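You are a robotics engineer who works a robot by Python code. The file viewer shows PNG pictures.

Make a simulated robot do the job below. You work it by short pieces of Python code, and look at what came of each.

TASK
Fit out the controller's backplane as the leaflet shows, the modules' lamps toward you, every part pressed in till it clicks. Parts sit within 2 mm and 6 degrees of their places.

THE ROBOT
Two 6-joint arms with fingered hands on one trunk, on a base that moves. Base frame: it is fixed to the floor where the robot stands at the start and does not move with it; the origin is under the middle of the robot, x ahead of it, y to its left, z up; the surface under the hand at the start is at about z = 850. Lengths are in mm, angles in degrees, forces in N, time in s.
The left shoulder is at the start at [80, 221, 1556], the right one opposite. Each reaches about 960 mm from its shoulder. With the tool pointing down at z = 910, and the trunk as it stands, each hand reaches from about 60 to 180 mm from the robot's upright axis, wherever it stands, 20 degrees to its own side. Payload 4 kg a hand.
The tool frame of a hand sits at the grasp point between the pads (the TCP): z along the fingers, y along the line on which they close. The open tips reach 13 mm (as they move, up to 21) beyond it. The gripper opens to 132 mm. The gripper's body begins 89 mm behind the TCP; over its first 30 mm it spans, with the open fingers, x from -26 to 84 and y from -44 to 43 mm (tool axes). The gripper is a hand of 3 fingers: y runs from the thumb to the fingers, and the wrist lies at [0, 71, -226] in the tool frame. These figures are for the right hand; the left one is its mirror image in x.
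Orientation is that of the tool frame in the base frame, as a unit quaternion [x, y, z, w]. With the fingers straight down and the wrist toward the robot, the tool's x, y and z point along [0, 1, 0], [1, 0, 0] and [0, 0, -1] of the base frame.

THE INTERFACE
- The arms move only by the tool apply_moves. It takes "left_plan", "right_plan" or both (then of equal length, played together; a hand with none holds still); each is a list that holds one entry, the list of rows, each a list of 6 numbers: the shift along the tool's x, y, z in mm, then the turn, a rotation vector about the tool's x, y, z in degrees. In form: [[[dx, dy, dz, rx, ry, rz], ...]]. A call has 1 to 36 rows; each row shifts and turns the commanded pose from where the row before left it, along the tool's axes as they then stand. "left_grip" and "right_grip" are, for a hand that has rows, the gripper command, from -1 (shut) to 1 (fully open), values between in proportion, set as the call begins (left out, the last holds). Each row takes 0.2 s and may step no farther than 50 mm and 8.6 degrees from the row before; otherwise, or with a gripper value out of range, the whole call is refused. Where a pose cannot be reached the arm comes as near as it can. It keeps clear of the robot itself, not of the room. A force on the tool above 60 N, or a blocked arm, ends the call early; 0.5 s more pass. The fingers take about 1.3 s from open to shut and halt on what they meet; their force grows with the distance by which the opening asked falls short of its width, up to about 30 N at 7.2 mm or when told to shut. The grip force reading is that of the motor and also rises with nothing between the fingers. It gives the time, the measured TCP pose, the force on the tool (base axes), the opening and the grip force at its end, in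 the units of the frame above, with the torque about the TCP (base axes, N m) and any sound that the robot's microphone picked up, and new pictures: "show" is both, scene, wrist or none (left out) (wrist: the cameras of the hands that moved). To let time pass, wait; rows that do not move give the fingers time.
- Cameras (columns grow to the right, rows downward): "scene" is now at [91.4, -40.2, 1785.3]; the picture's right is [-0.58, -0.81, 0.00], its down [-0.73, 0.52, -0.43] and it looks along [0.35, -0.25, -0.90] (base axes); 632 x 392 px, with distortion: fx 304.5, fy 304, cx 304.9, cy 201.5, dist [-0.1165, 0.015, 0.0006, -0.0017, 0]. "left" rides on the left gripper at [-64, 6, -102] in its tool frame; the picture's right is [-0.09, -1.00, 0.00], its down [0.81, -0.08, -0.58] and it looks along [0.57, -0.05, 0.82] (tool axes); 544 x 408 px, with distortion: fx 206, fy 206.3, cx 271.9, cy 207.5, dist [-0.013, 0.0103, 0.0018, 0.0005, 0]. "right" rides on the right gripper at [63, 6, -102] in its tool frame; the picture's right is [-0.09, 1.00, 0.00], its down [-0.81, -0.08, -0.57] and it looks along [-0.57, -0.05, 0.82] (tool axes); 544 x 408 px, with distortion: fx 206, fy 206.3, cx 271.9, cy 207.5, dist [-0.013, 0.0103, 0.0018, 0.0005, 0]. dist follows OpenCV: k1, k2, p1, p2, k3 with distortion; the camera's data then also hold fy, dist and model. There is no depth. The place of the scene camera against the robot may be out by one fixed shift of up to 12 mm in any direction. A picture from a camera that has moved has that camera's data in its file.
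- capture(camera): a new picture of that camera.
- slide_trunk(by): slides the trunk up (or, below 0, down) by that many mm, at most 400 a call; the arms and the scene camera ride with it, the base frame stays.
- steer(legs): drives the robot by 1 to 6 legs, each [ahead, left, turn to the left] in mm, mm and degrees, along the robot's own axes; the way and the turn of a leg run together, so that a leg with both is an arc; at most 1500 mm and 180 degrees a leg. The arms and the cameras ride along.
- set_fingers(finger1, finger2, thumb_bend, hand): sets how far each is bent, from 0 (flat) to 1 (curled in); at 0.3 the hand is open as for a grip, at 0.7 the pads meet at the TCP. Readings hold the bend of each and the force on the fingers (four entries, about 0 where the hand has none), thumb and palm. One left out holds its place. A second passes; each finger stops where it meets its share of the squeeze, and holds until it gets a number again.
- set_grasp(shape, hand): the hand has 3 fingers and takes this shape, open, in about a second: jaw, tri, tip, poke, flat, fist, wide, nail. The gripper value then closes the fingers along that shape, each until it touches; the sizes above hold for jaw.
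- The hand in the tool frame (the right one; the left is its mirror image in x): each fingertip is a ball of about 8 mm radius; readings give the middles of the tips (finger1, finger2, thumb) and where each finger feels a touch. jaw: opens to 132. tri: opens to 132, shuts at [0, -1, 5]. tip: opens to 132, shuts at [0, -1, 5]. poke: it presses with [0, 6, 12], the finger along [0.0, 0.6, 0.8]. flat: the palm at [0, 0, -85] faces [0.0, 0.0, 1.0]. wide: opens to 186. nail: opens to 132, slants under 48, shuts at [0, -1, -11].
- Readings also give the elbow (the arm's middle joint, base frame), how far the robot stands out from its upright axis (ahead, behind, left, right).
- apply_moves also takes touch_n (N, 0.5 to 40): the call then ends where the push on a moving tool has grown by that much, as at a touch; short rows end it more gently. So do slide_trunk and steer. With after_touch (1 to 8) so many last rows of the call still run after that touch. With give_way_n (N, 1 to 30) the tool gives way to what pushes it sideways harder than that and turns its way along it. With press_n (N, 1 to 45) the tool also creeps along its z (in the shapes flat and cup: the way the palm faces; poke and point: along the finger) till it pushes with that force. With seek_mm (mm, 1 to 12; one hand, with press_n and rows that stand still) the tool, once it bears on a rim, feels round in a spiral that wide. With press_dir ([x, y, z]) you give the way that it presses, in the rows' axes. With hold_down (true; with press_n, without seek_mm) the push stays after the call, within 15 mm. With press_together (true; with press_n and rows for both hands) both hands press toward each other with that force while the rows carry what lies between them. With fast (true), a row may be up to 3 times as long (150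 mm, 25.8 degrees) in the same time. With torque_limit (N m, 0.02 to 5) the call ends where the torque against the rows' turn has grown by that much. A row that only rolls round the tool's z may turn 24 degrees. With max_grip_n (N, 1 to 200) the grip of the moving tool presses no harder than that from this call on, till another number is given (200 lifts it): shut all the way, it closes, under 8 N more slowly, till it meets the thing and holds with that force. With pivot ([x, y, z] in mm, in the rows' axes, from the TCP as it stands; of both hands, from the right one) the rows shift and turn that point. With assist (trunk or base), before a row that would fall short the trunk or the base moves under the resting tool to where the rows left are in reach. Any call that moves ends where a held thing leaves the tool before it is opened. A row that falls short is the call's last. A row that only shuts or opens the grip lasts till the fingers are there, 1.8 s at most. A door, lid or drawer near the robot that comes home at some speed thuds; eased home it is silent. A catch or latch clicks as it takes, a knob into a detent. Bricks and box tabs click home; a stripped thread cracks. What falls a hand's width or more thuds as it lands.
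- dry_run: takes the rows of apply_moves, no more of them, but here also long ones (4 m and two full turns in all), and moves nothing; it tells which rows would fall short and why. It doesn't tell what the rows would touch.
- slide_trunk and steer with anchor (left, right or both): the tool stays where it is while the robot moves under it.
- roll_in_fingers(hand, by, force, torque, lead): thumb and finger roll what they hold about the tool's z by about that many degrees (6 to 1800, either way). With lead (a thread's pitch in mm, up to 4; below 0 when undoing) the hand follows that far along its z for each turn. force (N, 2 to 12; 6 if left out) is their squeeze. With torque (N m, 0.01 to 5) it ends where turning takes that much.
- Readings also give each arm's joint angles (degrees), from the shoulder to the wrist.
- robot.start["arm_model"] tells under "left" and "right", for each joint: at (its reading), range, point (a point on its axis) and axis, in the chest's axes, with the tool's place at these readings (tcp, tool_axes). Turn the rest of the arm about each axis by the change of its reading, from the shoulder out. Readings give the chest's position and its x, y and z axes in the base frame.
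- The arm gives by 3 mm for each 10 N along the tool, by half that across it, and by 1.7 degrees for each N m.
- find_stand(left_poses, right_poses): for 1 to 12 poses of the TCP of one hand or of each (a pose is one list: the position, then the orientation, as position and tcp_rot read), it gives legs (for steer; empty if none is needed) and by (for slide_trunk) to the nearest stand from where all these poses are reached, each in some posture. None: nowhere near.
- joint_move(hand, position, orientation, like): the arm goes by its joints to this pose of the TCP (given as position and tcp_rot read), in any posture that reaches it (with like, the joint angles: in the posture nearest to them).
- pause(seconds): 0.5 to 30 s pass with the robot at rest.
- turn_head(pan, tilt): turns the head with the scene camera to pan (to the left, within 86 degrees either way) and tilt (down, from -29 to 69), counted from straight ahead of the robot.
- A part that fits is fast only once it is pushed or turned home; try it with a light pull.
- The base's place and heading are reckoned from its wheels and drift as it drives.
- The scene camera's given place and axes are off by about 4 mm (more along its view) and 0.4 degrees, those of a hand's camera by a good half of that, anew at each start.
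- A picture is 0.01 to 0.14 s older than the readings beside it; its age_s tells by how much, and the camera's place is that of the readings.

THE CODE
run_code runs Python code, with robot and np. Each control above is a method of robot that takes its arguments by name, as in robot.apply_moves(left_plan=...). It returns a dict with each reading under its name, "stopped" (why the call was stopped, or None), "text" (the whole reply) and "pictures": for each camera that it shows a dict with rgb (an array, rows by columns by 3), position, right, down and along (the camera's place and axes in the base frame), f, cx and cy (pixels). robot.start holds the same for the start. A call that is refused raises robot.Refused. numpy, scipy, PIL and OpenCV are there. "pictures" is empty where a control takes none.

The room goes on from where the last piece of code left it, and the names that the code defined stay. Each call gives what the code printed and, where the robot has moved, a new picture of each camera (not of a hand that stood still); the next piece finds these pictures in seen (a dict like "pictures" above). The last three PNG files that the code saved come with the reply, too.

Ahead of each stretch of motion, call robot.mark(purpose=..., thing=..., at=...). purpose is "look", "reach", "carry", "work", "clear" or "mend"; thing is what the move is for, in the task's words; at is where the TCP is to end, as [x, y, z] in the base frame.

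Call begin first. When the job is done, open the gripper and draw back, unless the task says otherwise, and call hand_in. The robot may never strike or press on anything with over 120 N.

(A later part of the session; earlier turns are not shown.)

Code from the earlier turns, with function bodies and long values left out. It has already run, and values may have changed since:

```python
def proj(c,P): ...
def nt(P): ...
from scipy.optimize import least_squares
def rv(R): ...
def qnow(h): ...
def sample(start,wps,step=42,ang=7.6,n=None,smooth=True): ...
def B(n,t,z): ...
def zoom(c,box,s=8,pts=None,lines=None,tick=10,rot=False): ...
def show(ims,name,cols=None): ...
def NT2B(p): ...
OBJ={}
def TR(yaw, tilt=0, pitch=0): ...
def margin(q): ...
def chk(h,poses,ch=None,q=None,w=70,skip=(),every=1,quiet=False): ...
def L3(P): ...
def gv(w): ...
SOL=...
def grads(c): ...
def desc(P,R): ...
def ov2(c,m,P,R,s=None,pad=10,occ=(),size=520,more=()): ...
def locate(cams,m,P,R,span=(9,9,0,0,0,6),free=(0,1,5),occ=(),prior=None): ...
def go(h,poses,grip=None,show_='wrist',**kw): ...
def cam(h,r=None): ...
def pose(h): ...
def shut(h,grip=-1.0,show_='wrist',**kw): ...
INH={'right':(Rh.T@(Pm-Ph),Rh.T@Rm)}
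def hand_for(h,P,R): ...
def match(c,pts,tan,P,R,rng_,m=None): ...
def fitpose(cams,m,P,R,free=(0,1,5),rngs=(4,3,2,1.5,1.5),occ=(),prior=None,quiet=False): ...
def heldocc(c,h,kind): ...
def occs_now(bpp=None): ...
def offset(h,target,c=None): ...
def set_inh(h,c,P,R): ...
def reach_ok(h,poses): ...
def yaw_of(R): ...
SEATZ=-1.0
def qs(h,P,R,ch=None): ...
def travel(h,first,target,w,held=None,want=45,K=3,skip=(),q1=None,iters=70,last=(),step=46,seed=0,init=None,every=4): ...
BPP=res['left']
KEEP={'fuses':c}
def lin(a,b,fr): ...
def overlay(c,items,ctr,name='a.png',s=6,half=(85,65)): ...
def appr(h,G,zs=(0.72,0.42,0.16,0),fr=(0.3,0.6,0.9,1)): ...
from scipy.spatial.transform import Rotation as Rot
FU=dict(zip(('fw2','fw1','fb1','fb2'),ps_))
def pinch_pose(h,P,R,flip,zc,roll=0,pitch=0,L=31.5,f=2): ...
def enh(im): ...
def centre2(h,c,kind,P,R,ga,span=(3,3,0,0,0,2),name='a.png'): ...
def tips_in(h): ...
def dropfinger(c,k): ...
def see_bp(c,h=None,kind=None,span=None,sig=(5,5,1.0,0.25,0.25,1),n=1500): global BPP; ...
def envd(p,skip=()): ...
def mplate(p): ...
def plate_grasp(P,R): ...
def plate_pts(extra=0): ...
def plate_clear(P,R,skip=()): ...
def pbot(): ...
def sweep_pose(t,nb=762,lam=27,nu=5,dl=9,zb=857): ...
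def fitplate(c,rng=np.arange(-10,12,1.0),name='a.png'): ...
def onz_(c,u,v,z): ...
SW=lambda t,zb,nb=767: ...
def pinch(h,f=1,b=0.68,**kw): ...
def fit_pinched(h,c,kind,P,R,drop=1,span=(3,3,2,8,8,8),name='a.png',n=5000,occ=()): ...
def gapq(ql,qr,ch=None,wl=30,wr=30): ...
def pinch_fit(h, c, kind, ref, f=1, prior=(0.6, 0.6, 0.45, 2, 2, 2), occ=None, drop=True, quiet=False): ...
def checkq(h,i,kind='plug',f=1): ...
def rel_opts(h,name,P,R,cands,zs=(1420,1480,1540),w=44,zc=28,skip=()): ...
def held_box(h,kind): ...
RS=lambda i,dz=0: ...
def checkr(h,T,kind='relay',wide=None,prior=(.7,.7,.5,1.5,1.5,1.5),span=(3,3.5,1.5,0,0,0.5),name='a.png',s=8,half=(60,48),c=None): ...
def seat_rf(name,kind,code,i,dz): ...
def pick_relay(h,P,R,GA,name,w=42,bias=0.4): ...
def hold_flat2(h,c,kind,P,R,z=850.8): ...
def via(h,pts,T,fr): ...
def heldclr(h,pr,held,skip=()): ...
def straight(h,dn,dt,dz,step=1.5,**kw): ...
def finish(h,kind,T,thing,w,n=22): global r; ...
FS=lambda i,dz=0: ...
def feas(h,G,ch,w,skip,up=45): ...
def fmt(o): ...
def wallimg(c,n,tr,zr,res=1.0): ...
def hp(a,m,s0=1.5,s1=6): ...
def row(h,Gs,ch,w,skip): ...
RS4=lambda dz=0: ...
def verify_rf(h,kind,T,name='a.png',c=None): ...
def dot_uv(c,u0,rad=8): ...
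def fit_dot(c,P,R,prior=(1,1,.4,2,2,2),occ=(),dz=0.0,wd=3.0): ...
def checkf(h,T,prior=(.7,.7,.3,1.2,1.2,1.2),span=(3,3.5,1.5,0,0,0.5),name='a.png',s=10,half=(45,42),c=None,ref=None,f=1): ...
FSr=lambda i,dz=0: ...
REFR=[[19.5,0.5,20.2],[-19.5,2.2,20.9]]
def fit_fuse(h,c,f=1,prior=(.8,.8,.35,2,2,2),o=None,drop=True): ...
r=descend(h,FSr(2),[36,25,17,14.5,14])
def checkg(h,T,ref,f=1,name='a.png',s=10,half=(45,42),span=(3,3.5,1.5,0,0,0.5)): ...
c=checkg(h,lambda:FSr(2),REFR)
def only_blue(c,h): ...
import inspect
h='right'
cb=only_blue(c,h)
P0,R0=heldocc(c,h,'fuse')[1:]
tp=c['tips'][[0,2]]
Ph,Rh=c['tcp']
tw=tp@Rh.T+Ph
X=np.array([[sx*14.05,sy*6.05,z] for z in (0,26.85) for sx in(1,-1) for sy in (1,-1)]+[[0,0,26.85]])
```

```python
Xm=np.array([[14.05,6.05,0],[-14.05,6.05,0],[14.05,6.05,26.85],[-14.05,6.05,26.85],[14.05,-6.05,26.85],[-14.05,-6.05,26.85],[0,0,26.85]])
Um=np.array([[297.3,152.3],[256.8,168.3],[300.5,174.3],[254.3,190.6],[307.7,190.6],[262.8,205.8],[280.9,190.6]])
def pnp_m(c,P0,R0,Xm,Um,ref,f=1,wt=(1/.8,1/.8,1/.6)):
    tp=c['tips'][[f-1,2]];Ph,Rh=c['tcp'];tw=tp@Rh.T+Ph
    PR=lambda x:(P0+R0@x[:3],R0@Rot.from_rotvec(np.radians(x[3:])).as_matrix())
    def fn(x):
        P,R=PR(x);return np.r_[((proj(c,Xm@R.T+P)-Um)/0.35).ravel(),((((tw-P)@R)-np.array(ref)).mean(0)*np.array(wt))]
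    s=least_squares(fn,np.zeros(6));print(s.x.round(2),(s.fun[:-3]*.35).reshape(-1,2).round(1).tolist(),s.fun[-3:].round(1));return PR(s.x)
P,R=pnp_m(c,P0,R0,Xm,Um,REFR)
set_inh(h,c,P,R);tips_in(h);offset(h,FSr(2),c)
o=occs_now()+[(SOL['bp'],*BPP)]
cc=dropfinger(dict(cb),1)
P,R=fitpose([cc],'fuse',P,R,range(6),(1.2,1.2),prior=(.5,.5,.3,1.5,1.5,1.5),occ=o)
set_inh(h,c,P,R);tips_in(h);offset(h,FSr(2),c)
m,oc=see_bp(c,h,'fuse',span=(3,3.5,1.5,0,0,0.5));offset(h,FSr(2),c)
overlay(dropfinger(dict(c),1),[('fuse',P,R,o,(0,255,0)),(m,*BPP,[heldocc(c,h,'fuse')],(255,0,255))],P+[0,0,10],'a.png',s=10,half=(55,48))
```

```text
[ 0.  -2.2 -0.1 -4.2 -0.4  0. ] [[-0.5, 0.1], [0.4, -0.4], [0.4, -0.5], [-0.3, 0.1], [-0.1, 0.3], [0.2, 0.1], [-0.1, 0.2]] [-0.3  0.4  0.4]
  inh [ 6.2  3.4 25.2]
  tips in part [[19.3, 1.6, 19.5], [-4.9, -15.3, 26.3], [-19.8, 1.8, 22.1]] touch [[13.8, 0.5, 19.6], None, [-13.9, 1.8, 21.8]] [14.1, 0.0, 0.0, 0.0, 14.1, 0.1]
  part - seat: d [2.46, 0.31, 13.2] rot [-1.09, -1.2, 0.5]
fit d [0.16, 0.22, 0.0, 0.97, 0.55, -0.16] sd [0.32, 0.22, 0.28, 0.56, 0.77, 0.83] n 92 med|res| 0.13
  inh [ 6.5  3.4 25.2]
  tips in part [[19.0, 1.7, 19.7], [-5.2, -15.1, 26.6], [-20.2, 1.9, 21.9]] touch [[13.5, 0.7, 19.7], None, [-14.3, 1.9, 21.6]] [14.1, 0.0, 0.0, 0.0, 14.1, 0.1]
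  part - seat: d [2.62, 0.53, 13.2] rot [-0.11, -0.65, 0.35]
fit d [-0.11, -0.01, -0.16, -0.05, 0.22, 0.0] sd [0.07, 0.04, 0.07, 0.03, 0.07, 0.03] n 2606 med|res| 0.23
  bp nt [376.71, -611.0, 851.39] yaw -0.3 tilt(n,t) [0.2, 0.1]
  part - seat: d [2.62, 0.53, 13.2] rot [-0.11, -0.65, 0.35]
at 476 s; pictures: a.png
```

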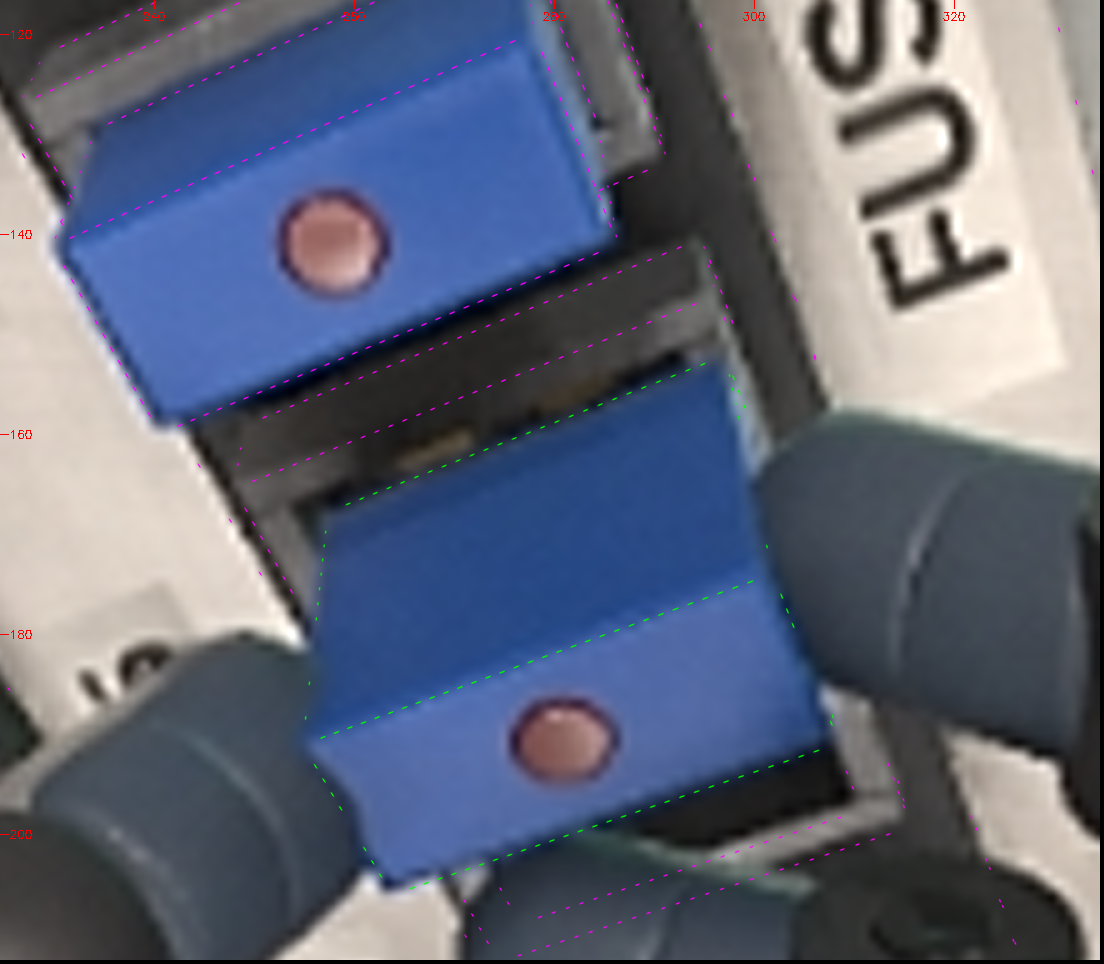

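```python
def checkb(h,T,ref,f=1,name='a.png',blue=True,span=(3,3.5,1.5,0,0,0.5),prior=(.5,.5,.25,1.2,1.2,1.2)):
    c=cam(h,r);m,oc=see_bp(c,h,'fuse',span=span);o=occs_now()+[(SOL['bp'],*BPP)]
    cc=dropfinger(dict(only_blue(c,h) if blue else c),2-f);P,R=heldocc(c,h,'fuse')[1:]
    P,R=fitpose([cc],'fuse',P,R,range(6),(2,1.5,1.2,1.2),prior=prior,occ=o)
    set_inh(h,c,P,R);tips_in(h);offset(h,T(),c)
    overlay(dropfinger(dict(c),2-f),[('fuse',P,R,o,(0,255,0)),(m,*BPP,[heldocc(c,h,'fuse')],(255,0,255))],P+[0,0,10],name,s=10,half=(50,45));return c
robot.mark(purpose='carry',thing='blue fuse',at=L3(hand_for(h,*FSr(2,6))[0]))
r=straight(h,2.3,0.4,1.4)
c=checkb(h,lambda:FSr(2),REFR)
```

```text
t 477.4 stopped: None
right pos [  27.2 -740.9  902.7] F [-0.1  0.  -0.3] w 17.3 gf 18.2 q [ -15.9  -43.4  120.9  -25.9  -44.3 -131. ]
  > right joints allow a turn about the tool's z of: [100.0, -10.0]
  nt [ 294.2 -680.3  902.8] err [ 0.3  0.1 -0.6] rot err [0.04, -0.02, 0.02]
  F nt [-0.1 -0.  -0.3] [0.02, -0.01, 0.01] [[12.4, 20.8, 4.9], [-11.6, 3.0, 0.1], [0.2, -16.5, 3.9]] [14.0, 0.0, 0.0, 0.0, 14.1, 0.0]
fit d [-0.1, 0.01, -0.07, 0.02, 0.15, 0.02] sd [0.07, 0.04, 0.07, 0.03, 0.07, 0.03] n 2575 med|res| 0.21
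  bp nt [377.35, -610.7, 850.79] yaw -0.2 tilt(n,t) [0.1, -0.0]
fit d [-0.06, 0.08, 0.02, 0.15, 0.01, 0.0] sd [0.29, 0.21, 0.24, 0.53, 0.73, 0.75] n 90 med|res| 0.11
  inh [ 6.6  3.4 25.2]
  tips in part [[19.0, 1.7, 19.6], [-5.2, -15.1, 26.6], [-20.2, 1.9, 21.9]] touch [[14.0, 0.8, 19.9], None, [-14.6, 2.7, 21.8]] [14.0, 0.0, 0.0, 0.0, 14.1, 0.0]
  part - seat: d [0.64, 0.23, 12.04] rot [0.06, -0.69, 0.32]
at 477 s; pictures: scene, a.png
```

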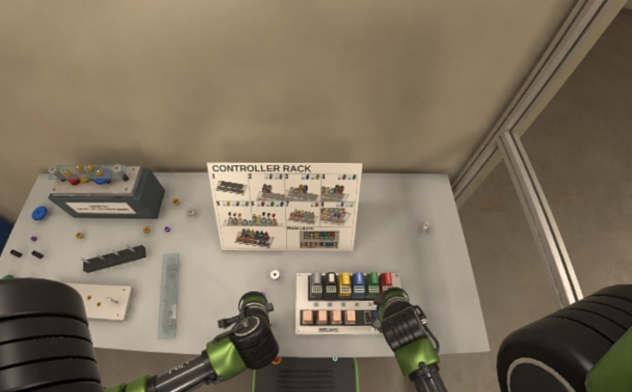

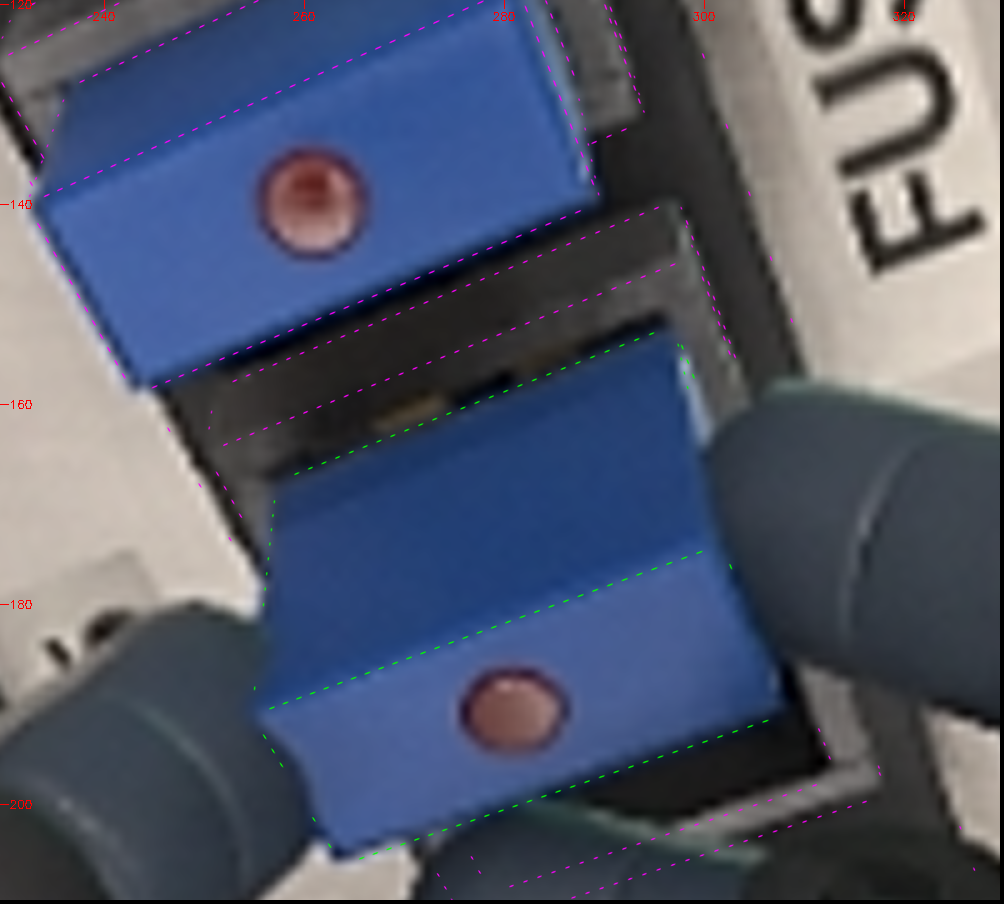

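```python
r=straight(h,0.5,0.15,7.5)
c=checkb(h,lambda:FSr(2),REFR)
```

```text
t 479.4 stopped: None
right pos [  29.1 -742.4  896.7] F [0.7 0.2 3.2] w 17.4 gf 18.9 q [ -15.7  -42.9  119.7  -26.1  -43.5 -130.8]
  > right joints allow a turn about the tool's z of: [100.0, 0.0]
  nt [ 296.4 -680.7  897.2] err [ 1.7 -0.5  1.9] rot err [-0.03, -0.03, -0.02]
  F nt [0.6 0.4 3.2] [0.01, 0.03, -0.02] [[12.4, 20.8, 4.9], [-11.6, 3.0, 0.1], [-0.1, -16.0, 4.0]] [14.6, 0.0, 0.0, 0.1, 14.7, 0.1]
fit d [-0.04, -0.01, -0.07, -0.03, 0.08, 0.0] sd [0.07, 0.04, 0.07, 0.03, 0.07, 0.03] n 2603 med|res| 0.22
  bp nt [378.53, -611.09, 851.23] yaw -0.2 tilt(n,t) [0.1, 0.0]
fit d [-0.05, -0.13, 0.06, 0.03, 0.13, -0.11] sd [0.33, 0.35, 0.24, 0.83, 0.84, 0.88] n 63 med|res| 0.14
  inh [ 6.4  3.3 25.2]
  tips in part [[19.0, 1.9, 19.6], [-5.1, -14.9, 26.5], [-19.8, 1.5, 21.7]] touch [[14.1, 1.3, 20.4], None, [-14.5, 1.7, 21.4]] [14.6, 0.0, 0.0, 0.1, 14.7, 0.1]
  part - seat: d [-0.46, 0.09, 6.13] rot [0.07, -0.6, 0.18]
at 479 s; pictures: scene, right, a.png
```

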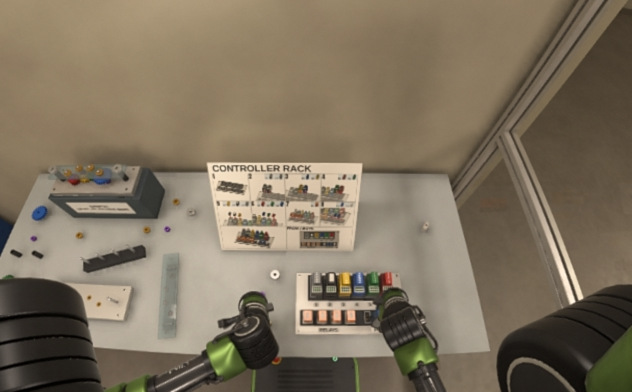

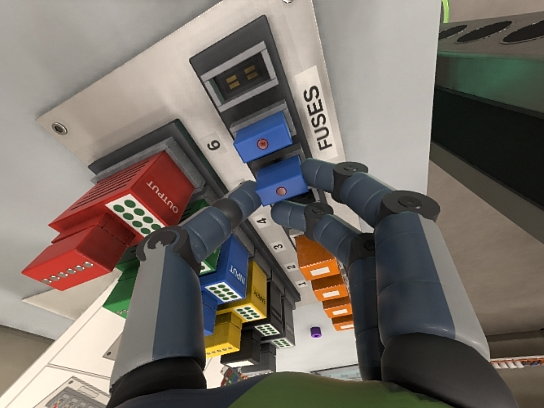

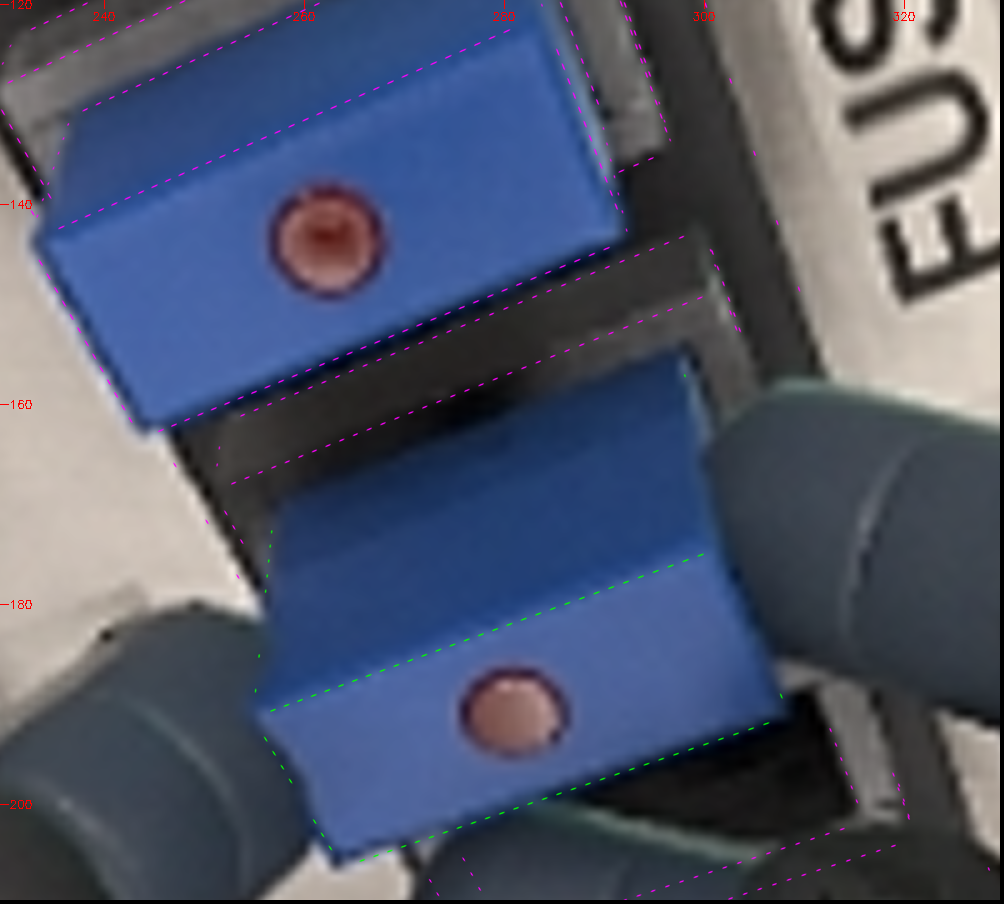

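```python
ok=finish(h,'fuse',lambda:FSr(2),'blue fuse',36,n=20)
print(r['text'][:1500])
```

```text
t 481.1 stopped: None
right pos [  28.1 -741.9  889.3] F [-1.1  0.6 16.5] w 18.2 gf 23.5 q [ -15.8  -42.3  117.9  -26.7  -42.6 -130. ]
  > right joints allow a turn about the tool's z of: [110.0, 0.0]
  > heard: snap
  moved [-0.6 -0.4 -8.9] T [0.04, 0.22, -0.01] [('left_mean force', [0.07, 0.26, -0.01]), ('right_mean force', [-0.3, 0.56, 10.25])]
True [25.4, 0.1, 0.0, 0.0, 18.5, 0.1] [[12.4, 20.8, 4.9], [-12.0, 1.1, -1.2], [-0.5, -15.7, 3.3]]
t 482.1 stopped: None
right pos [  28.8 -741.8  889.9] F [ 2.2 -1.9  3.1] w 18.3 gf 25.3 q [ -15.9  -42.4  118.2  -26.6  -42.9 -130.1]
  > right joints allow a turn about the tool's z of: [110.0, 0.0]
  nt [ 296.3 -680.7  889.9] err [ 0.7  0.3 -5. ] rot err [-0.06, 0.14, 0.11]
  F nt [ 2.7 -1.   3.1]
t 484.6 stopped: None
right pos [  28.7 -741.7  889.9] F [ 0.6 -1.3  0. ] w 35.7 gf 0.1 q [ -15.9  -42.4  118.2  -26.7  -42.8 -129.9]
  > right joints allow a turn about the tool's z of: [110.0, 0.0]
  tips [[12.5, 25.3, 4.9], [-11.7, 25.5, 5.3], [0.9, -27.2, 3.3]] ff [0.0, 0.1, 0.0, 0.1, 0.0, 0.0] T [0.01, -0.03, 0.02] nt [ 296.4 -680.9  888.9]
fit d [0.16, -0.04, -0.19, -0.08, -0.29, -0.03] sd [0.06, 0.04, 0.08, 0.03, 0.07, 0.02] n 3130 med|res| 0.20
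  bp nt [377.96, -611.85, 850.37] yaw -0.3 tilt(n,t) [-0.3, 0.1]
fit d [0.22, -0.04, 1.64, 0.11, 0.66, 0.31] sd [0.2, 0.27, 0.54, 0.53, 0.47, 0.54] n 79 med|res| 0.16
  against seat [ 0.2 -0.   1.6] [0.1 0.7 0.3]
clock: 484.6
left_position: [125.7, -440.8, 945.4]
left_tcp_rot: [-0.673, 0.739, -0.018, 0.011]
left_force: [0.0, 0.1, -0.7]
left_mean force: [-0.06, -0.07, 0.11]
left_wrist_torque: [-0.02, 0.0, -0.01]
left_grip_width: 16.7
left_gripper_force: 18.1
left_shape: tip
left_bend: [0.63, 0.74, 0.65]
left_finger forces: [14.7, 0.0, 0.0, 0.0, 14.8, 0.0]
left_fingertips: [[-11.8, 21.4, 5.1], [12.2, 1.5, 0.6], [-0.6, -16.6, 3.8]]
left_touch: [[-9.7, 15.7, 3.9], -, [-2.6, -11.4, 3.4]]
left_joint angles: [-60.6, -37.6, 0.0, 125.5, -41.7, -79.1, -98.3]
left_elbow: [-1.0, -95.9, 1218.5]
right_position: [28.7, -741.7, 889.9]
right_tcp_rot: [-0.427, 0.903, 0.02, 0.034]
right_force: [0.6, -1.3, 0.0]
right_mean force: [0.54, -0.31, 0.71]
right_wrist_torque: [0.01, -0.03, 0.02]
right_grip_width: 35.7
right_gripper_force: 0.1
right_shape: jaw
right_bend: [0.59, 0.59, 0.59]
right_finger forces: [0.0, 0.1, 0.0, 0.1, 0.0, 0.0]
right_fingertips: [[12.5, 25.3, 4.9], [-11.7, 25.5, 5.3], [0.9, -27.2, 3.3]]
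right_joint angles: [-15.9, -42.4, 0.0, 118.2, -26.7, -42.8, -129.9]
right_elbow: [-360.1, -681.3, 1232.5]
right joints allow a turn about the tool's z of: [110.0, 0.0]
trunk travel left (down, up): [-790.0, 50.0]
robot x, y, heading: [-125.5, -468.9, -21.5]
stands out: [312.0, 290.0, 473.0, 346.0]
chest position: [-127.4, -467.8, 1537.2]
chest axes: [[0.9313, -0.3642, 0.0], [0.3642, 0.9313, -0.0001], [0.0, 0.0001, 1.0]]
head pan, tilt: [-0.1, 60.0]
at 485 s; pictures: scene, right, a.png
```

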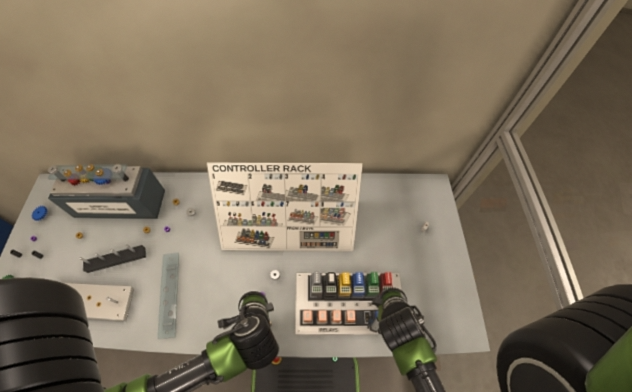

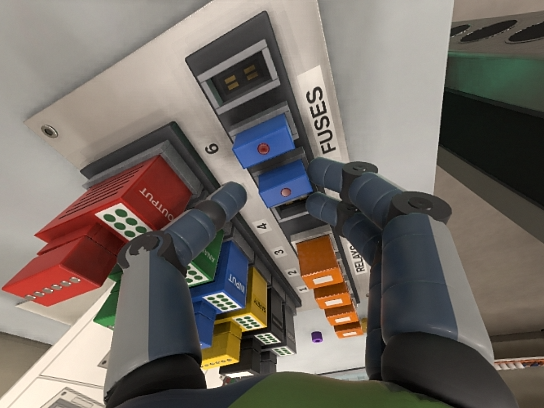

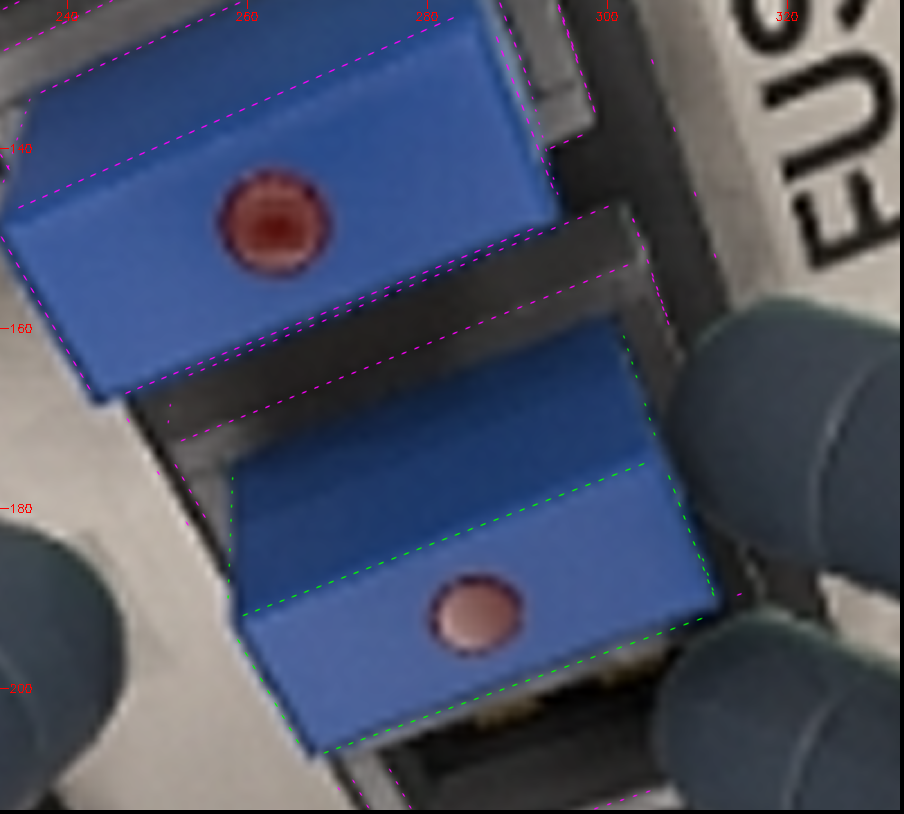

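```python
seat_rf('f2','fuse','f',2,SEATZ+1.2);KEEP['aud8']=(cam(h,r),BPP,None)
print(FU, list(OBJ.keys()))
```

```text
{'fw2': (array([  219.6, -1028.7,   850.8]), array([[-0.6, -0.8,  0. ],
       [ 0.8, -0.6,  0. ],
       [ 0. ,  0. ,  1. ]])), 'fw1': (array([ 143.5, -393. ,  850.8]), array([[ 0.9,  0.4,  0. ],
       [-0.4,  0.9,  0. ],
       [ 0. , -0. ,  1. ]])), 'fb1': (array([ 378.3, -924. ,  850.8]), array([[ 0.9, -0.5, -0. ],
       [ 0.5,  0.9,  0. ],
       [ 0. , -0. ,  1. ]])), 'fb2': (array([ 432.6, -990.2,  850.8]), array([[-0.8, -0.7,  0. ],
       [ 0.7, -0.8,  0. ],
       [ 0. ,  0. ,  1. ]]))} ['fw2', 'grey', 'bpl', 'black', 'knob1', 'nut1', 'purple1', 'nut2', 'shafts', 'gbase', 'yellow', 'sp1', 'sp2', 'gearb', 'post1', 'post2', 'blue', 'green', 'red', 'pgrey', 'pblack', 'pyellow', 'pgreen', 'knob2', 'nut3', 'purple2', 'pblue', 'plate', 'pred', 'r1', 'r2', 'r3', 'r4', 'f3', 'f2']
at 485 s; pictures: none, as the robot has not moved
```

```python
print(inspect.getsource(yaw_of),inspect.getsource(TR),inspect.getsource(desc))
print(desc(*FU['fw2']),yaw_of(FU['fw2'][1]),yaw_of(FSr(1)[1]),desc(*FSr(1)))
GA=(0,21.6,0,2.5,28.1,1)
for flip in (0,180):
    G=pinch_pose(h,*FU['fw2'],flip,*GA[1:]);print(flip,nt(G[0]),[ (np.round(q),margin(q)) for q in qs(h,*G)])
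print(qnow(h))
sc=robot.capture(camera='scene')['pictures']['scene']
show([zoom(sc,(390,195,460,255),12)],'a.png')
```

```text
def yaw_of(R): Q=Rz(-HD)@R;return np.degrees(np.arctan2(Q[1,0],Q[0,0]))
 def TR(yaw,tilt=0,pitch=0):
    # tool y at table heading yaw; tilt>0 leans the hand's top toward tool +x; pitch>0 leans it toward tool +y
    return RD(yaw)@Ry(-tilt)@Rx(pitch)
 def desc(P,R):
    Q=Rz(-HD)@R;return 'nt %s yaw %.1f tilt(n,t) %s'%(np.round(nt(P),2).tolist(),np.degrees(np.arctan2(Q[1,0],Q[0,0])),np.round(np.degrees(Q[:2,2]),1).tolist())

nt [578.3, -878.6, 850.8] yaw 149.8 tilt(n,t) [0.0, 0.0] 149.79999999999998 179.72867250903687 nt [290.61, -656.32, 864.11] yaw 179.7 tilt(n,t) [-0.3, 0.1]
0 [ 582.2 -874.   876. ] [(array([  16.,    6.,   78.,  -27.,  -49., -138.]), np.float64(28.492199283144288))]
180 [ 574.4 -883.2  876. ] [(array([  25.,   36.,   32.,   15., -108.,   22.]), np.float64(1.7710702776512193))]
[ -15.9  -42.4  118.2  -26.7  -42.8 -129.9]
at 485 s; pictures: a.png
```

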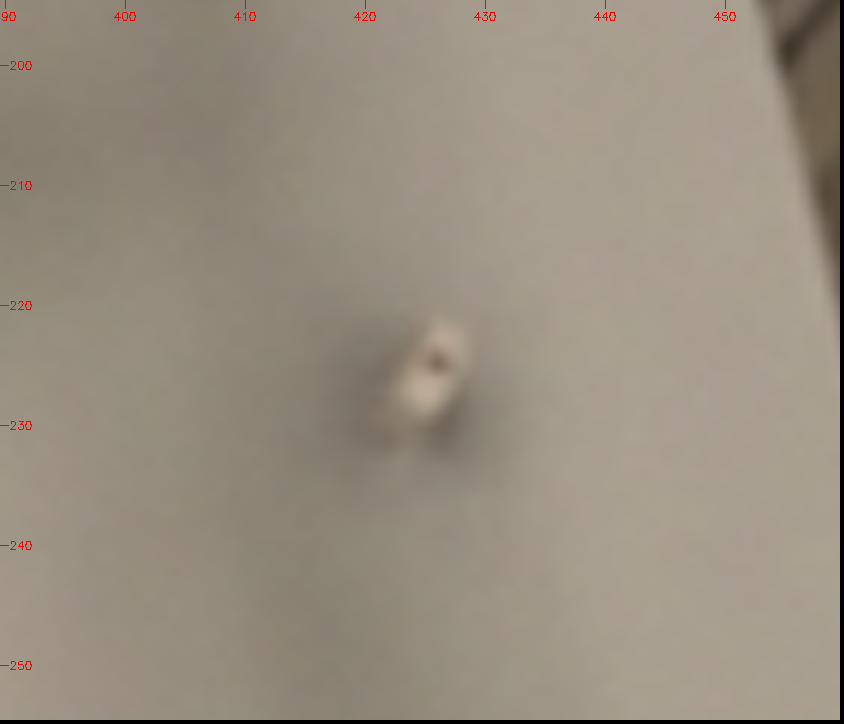

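```python
G=pinch_pose(h,*FU['fw2'],*GA);pre=(G[0]+[0,0,42],G[1])
P,R=pose(h)
first=[(P+[0,0,14],R),(P+NT2B(np.array([-1,-2,38.])),R)]
L=lin((P,R),pre,(0.15,0.45,0.8))
wps=first+[(B(312,-735,962),L[0][1]),(B(395,-825,968),L[1][1]),(B(520,-868,945),L[2][1]),pre]
pr=sample(pose(h),wps,step=44,ang=8)
chk(h,pr,w=40,skip=('f2',));print(len(pr),reach_ok(h,pr))
```

```text
0 [ 295.5 -684.5  931.8] [ -13.5  -44.   126.1  -22.7  -47.9 -136.3] e0.0 14 finger-red
1 [ 305.6 -717.5  956.9] [   2.4  -43.6  130.2  -11.9  -48.3 -154.9] e0.0 24 finger-red
2 [ 323.4 -756.   964.2] [  16.4  -39.7  130.    -3.   -50.5 -169.9] e0.0 45 finger-red
3 [ 351.6 -788.8  966.8] [  22.5  -33.5  127.7   -0.7  -54.  -173. ] e3.9 46 finger-red
4 [ 384.4 -817.1  967.9] [  24.7  -26.8  124.2   -1.7  -57.  -173. ] e0.9 66 finger-pred
5 [ 421.1 -839.9  966.2] [  24.5  -20.1  119.3   -4.9  -58.8 -169.2] e0.0 86 finger-bpl
6 [ 461.3 -854.6  959.3] [  22.7  -13.6  112.9   -9.1  -59.3 -163.5] e0.0 89 finger-bpl
7 [ 502.4 -864.5  949.7] [  20.5   -7.3  105.4  -13.6  -58.9 -157.2] e0.0 70 finger-fw2
8 [ 543.2 -871.5  936.9] [  18.3   -1.    96.7  -18.7  -57.9 -149.9] e0.0 48 finger-fw2
9 [ 582.2 -874.   918. ] [  16.     5.2   86.3  -24.3  -56.  -141.4] e0.0 28 finger-fw2
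worst (14.5, 'finger-red', 0) max e 3.9 min margin -7
right hand would fall short: row 3, 4, 5, 6 (row 3: the arm would meet the robot's body; short by 15.0 mm and 1.0 degrees; another posture of the arm reaches the last pose; with assist the robot looks for a place from which the rows are in reach)
right fingertips at the last pose, as now bent (base frame): [[202.0, -1006.0, 910.0], [225.0, -998.0, 911.0], [233.0, -1051.0, 914.0]]
10 False
at 485 s; pictures: scene
```

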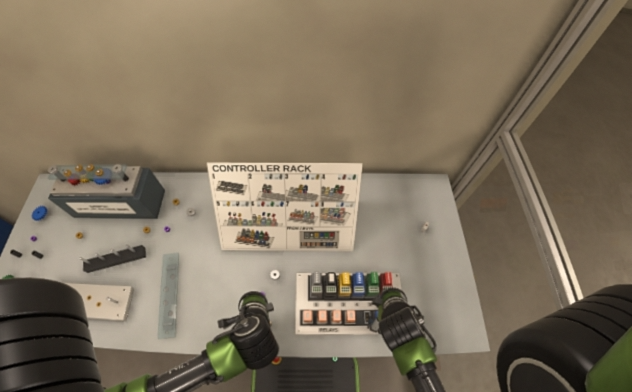

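```python
first=[(P+[0,0,14],R),(P+NT2B(np.array([-1,-2,42.])),R)]
pr=travel(h,first,pre,40,want=32,K=3,skip=('f2','fw2'),every=1)
print(reach_ok(h,pr))
```

```text
path cost 68 clear [14, 22, 29, 35, 42, 44, 45, 47, 51, 48, 39, 31, 32, 36, 40, 44, 51, 60, 66, 69, 70, 66, 61, 58, 56, 54, 53, 53]
0 [ 295.4 -682.8  930.8] [ -14.   -44.   125.9  -22.7  -47.8 -136.1] e0.0 14 finger-red
1 [ 291.5 -707.8  953.8] [  -8.9  -45.3  130.2  -24.7  -52.  -135.1] e0.0 32 finger-red
2 [ 294.3 -732.4  973.8] [  -3.8  -45.   133.3  -27.   -56.2 -134.4] e0.0 50 finger-red
3 [ 325.  -755.7  980.4] [   0.   -39.6  132.   -29.5  -59.6 -135. ] e0.0 54 finger-red
4 [ 364.2 -770.3  977.2] [   1.5  -33.1  128.   -31.2  -61.  -136.1] e0.0 33 finger-pred
5 [ 403.7 -783.9  972.3] [   2.6  -26.6  123.1  -32.5  -61.6 -137.7] e0.0 35 finger-pred
6 [ 440.7 -801.7  963.9] [   4.2  -20.   117.   -33.4  -61.7 -140. ] e0.0 45 finger-pred
7 [ 472.3 -824.7  948.6] [   7.   -13.6  109.3  -33.5  -61.1 -142.6] e0.0 67 finger-bpl
8 [ 504.9 -845.   931.6] [  10.3   -7.2  101.1  -31.6  -59.6 -143.7] e0.0 83 finger-bpl
9 [ 542.8 -859.7  921.4] [  13.2   -0.9   93.5  -28.2  -57.8 -143. ] e0.0 80 finger-table
10 [ 582.2 -874.   918. ] [  16.     5.2   86.3  -24.2  -56.  -141.4] e0.0 78 finger-table
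worst (14.1, 'finger-red', 0) max e 0.0 min margin 7
rows 11
True
at 485 s; pictures: scene
```

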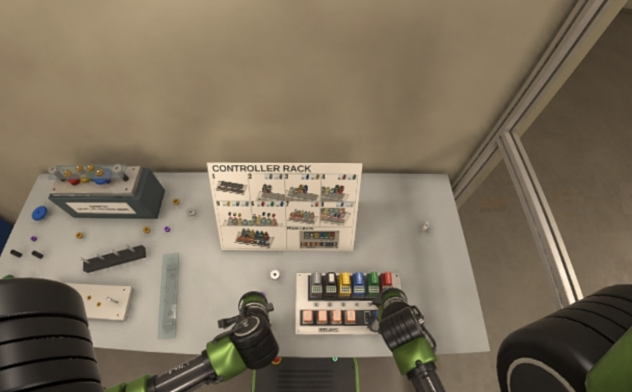

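```python
robot.mark(purpose='reach',thing='white fuse',at=L3(G[0]))
r=go(h,pr,grip=40)
c=cam(h,r)
P,R=locate([c],'fuse',*FU['fw2'],span=(7,7,0,0,0,8))
show([ov2(c,'fuse',P,R,pad=35,size=700)],'a.png')
```

```text
t 487.5 stopped: None
right pos [  224.6 -1023.9   916.2] F [0.3 0.1 1.2] w 39.4 gf 0.1 q [  16.2    4.6   87.   -23.8  -56.1 -141.7]
  > right joints allow a turn about the tool's z of: [110.0, -20.0]
  nt [ 581.3 -872.9  915.9] err [-0.9  1.1 -2.2] rot err [0.42, 0.33, -0.07]
fit d [-0.14, -0.07, -0.02] sd [0.2, 0.16, 1.29] n 81 med|res| 0.13
   nt [576.77, -877.84, 850.8] yaw 150.4 tilt(n,t) [0.0, 0.0]
at 487 s; pictures: scene, right, a.png
```

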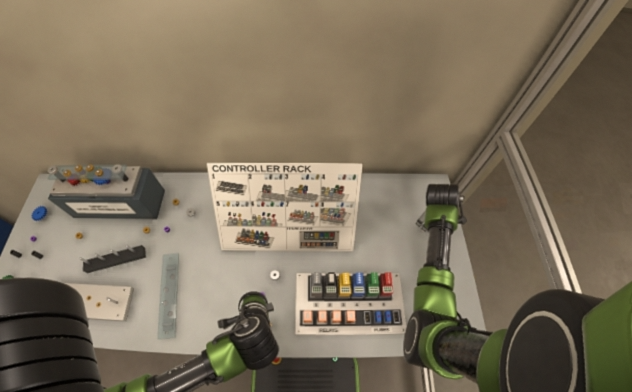

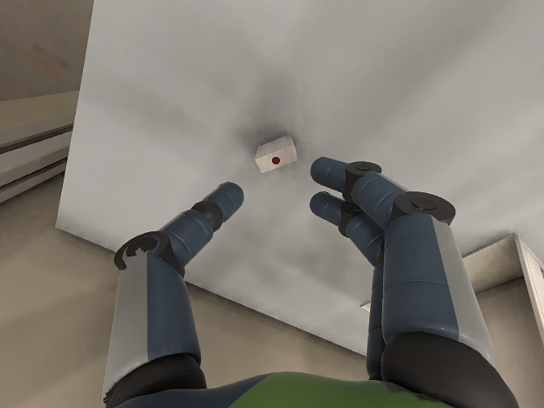

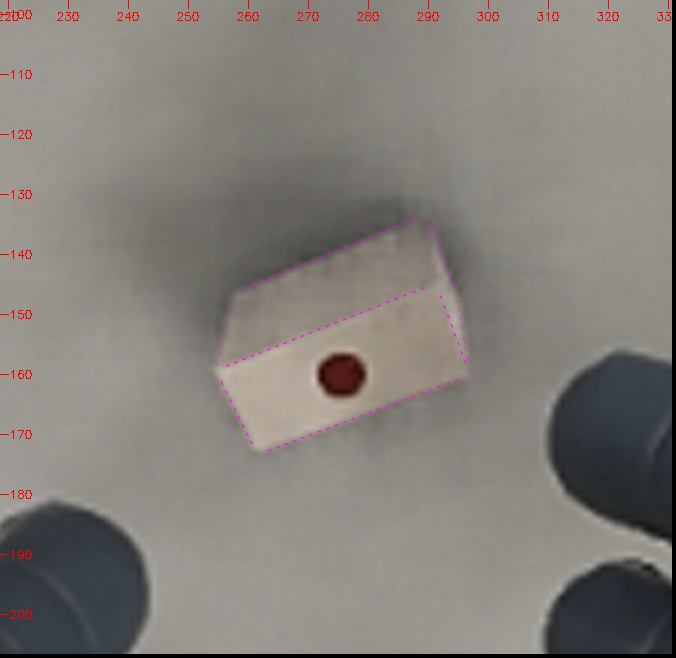

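```python
G=pinch_pose(h,P,R,*GA)
r=go(h,appr(h,G));c=cam(h,r)
P,R,e=centre2(h,c,'fuse',P,R,GA)
```

```text
t 489.6 stopped: None
right pos [  222.3 -1026.6   875.6] F [ 0.1 -0.2 -0.9] w 39.4 gf 0.1 q [  16.5    4.8   80.1  -25.8  -49.  -138.7]
  > right joints allow a turn about the tool's z of: [330.0, -20.0]
  nt [ 580.5 -875.4  876.1] err [-0.  -2.2  0. ] rot err [0.07, -0.31, -0.08]
fit d [-0.23, -0.13, -0.3, -0.32] sd [0.17, 0.31, 0.52, 0.84] n 114 med|res| 0.12
   nt [577.53, -878.54, 850.5] yaw 149.7 tilt(n,t) [0.0, 0.0]
   right e [-1.6  0.5  0.4] rot [-0.2  0.3  0.6]
  tips in part [[28.8, -0.7, 18.8], [22.7, -23.6, 19.0], [-29.5, 3.2, 22.8]]
at 490 s; pictures: scene, right, a.png
```

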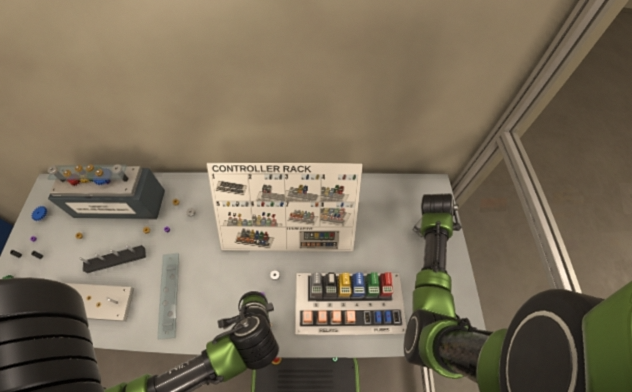

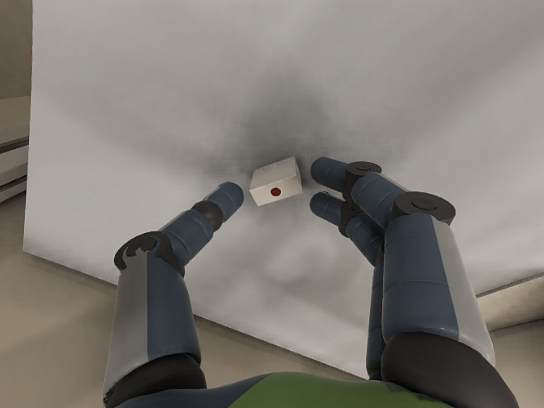

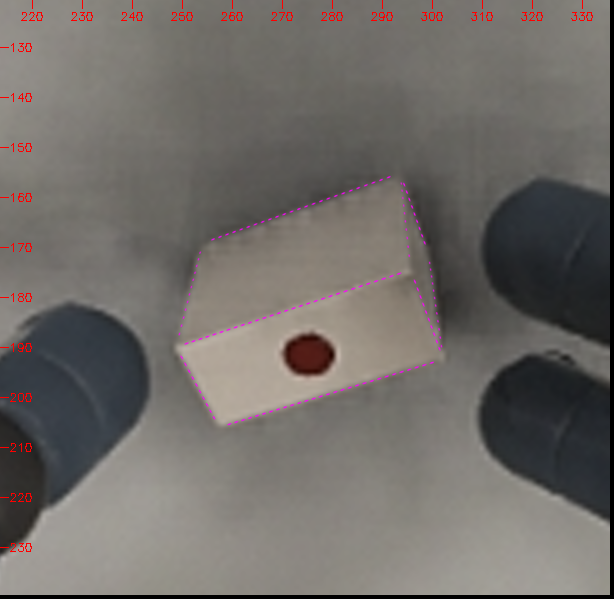

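```python
Ph,Rh=pose(h)
r=go(h,[(Ph+Rh@np.array([-1.2,0.3,0.2]),Rh)]);c=cam(h,r)
P,R,e=centre2(h,c,'fuse',P,R,GA,name=None)
if abs(e[0])<1.3:
    r=shut(h,gv(12.5));c=cam(h,r)
    P,R=fit_pinched(h,c,'fuse',P,R,drop=1)
```

```text
t 490.5 stopped: None
right pos [  223.5 -1025.6   875.9] F [-0.3  0.2 -0.7] w 39.4 gf 0.1 q [  16.3    4.8   80.   -25.9  -49.  -138.5]
  > right joints allow a turn about the tool's z of: [330.0, -20.0]
  nt [ 580.8 -874.2  876.5] err [-0.4  0.2  0.5] rot err [-0.05, -0.04, -0.03]
fit d [-0.13, -0.11, -0.28, 0.41] sd [0.16, 0.29, 0.52, 0.82] n 115 med|res| 0.16
   nt [577.23, -878.21, 850.52] yaw 149.5 tilt(n,t) [0.0, 0.0]
   right e [-0.5  0.2  0.7] rot [-0.2  0.3  0.7]
  tips in part [[28.7, -1.7, 19.1], [22.7, -24.6, 19.3], [-29.6, 2.0, 23.2]]
t 491.7 stopped: None
right pos [  223.3 -1025.9   876. ] F [ 0.3 -0.6  1.3] w 18.7 gf 29.2 q [  16.4    4.9   80.   -25.9  -49.  -138.6]
  > right joints allow a turn about the tool's z of: [330.0, -20.0]
  tips [[12.4, 25.4, 6.1], [-11.7, -0.6, -3.1], [0.2, -11.8, 0.2]] ff [20.8, 1.1, 0.1, 0.0, 22.0, 0.1] T [-0.03, 0.05, 0.05] nt [ 580.8 -874.5  876.6]
fit d [0.3, -0.28, 0.2, -1.26, -1.52, 0.46] sd [0.97, 0.96, 1.55, 1.7, 1.9, 2.85] n 80 med|res| 0.00
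nt [580.93, -875.8, 850.76] yaw 151.1 tilt(n,t) [11.4, -3.0]
  inh [ 1.2  0.1 25.8]
  tips in part [[31.5, 3.6, 12.1], [2.7, -10.5, 29.8], [-4.9, 4.1, 27.6]] touch [[25.2, 2.6, 13.9], [0.7, -2.9, 28.0], [0.5, 4.2, 25.1]] [20.8, 1.1, 0.1, 0.0, 22.0, 0.1]
at 492 s; pictures: scene, right, a.png
```

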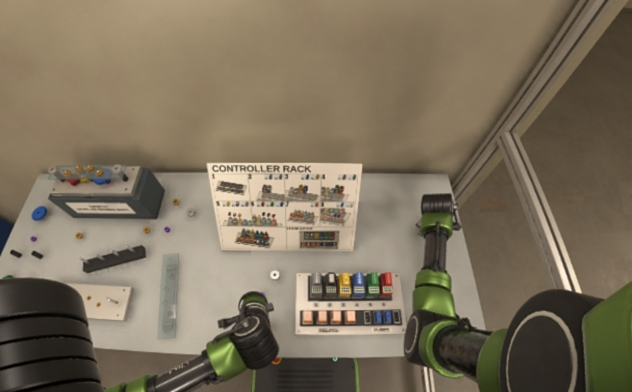

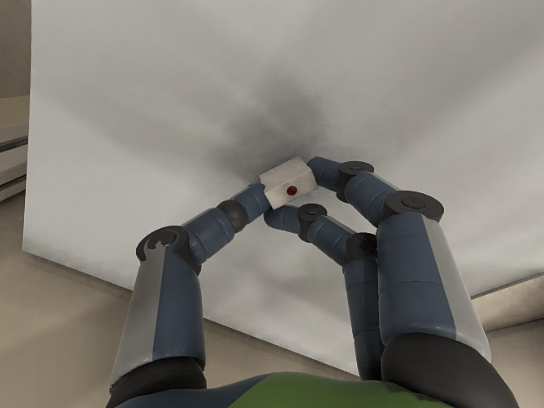

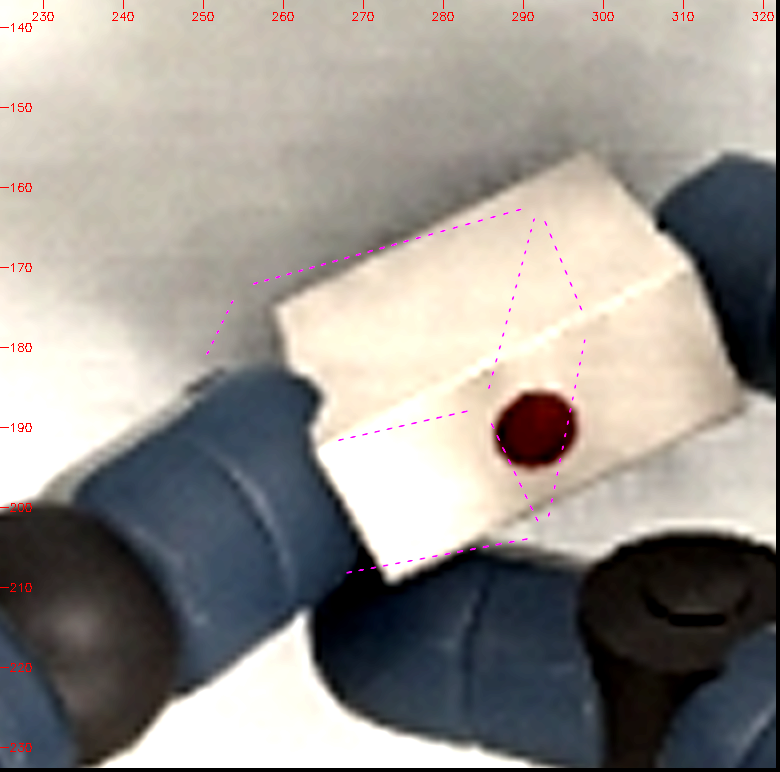

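```python
Um=np.array([[298.2,155.5],[259,174.7],[311.3,169.2],[264.2,193],[317.8,187.7],[273,209.5],[291.7,190.3]])
P0,R0=FU['fw2']
P,R=pnp_m(c,P0,R0,Xm,Um,REFR,wt=(1/.8,1/2.,1/2.))
set_inh(h,c,P,R);tips_in(h);print(desc(P,R))
cc=dropfinger(dict(c),1)
P,R=fit_dot(cc,P,R,(.7,.7,.5,1.5,1.5,1.5));set_inh(h,c,P,R);tips_in(h);print(desc(P,R))
show([enh(ov2(cc,'fuse',P,R,pad=25,size=800))],'a.png')
```

```text
[ 4.2 -2.3  3.5 -1.2 12.9  2.7] [[-0.2, -0.1], [0.1, 0.2], [-0.1, 0.3], [-0.1, -0.2], [0.3, 0.1], [0.2, -0.1], [-0.2, -0.1]] [-0.5 -0.1 -0.7]
  inh [ 4.   4.4 22. ]
  tips in part [[19.4, 0.8, 19.7], [-14.1, -13.5, 22.8], [-20.1, 1.4, 18.6]] touch [[13.0, -0.1, 18.6], [-15.3, -5.8, 20.9], [-14.2, 1.5, 18.6]] [20.8, 1.1, 0.1, 0.0, 22.0, 0.1]
nt [575.79, -874.51, 854.33] yaw 152.4 tilt(n,t) [-11.8, 5.2]
  dot fit [-0.05, 0.02, -0.01, 0.41, -0.27, -0.27] dot res [ 0.1 -0.1] med 0.12
  inh [ 4.   4.4 22. ]
  tips in part [[19.6, 1.0, 19.6], [-13.9, -13.5, 23.0], [-20.0, 1.5, 18.7]] touch [[13.1, 0.1, 18.5], [-15.1, -5.7, 21.0], [-14.1, 1.6, 18.7]] [20.8, 1.1, 0.1, 0.0, 22.0, 0.1]
nt [575.83, -874.55, 854.33] yaw 152.1 tilt(n,t) [-11.3, 5.4]
at 492 s; pictures: a.png
```

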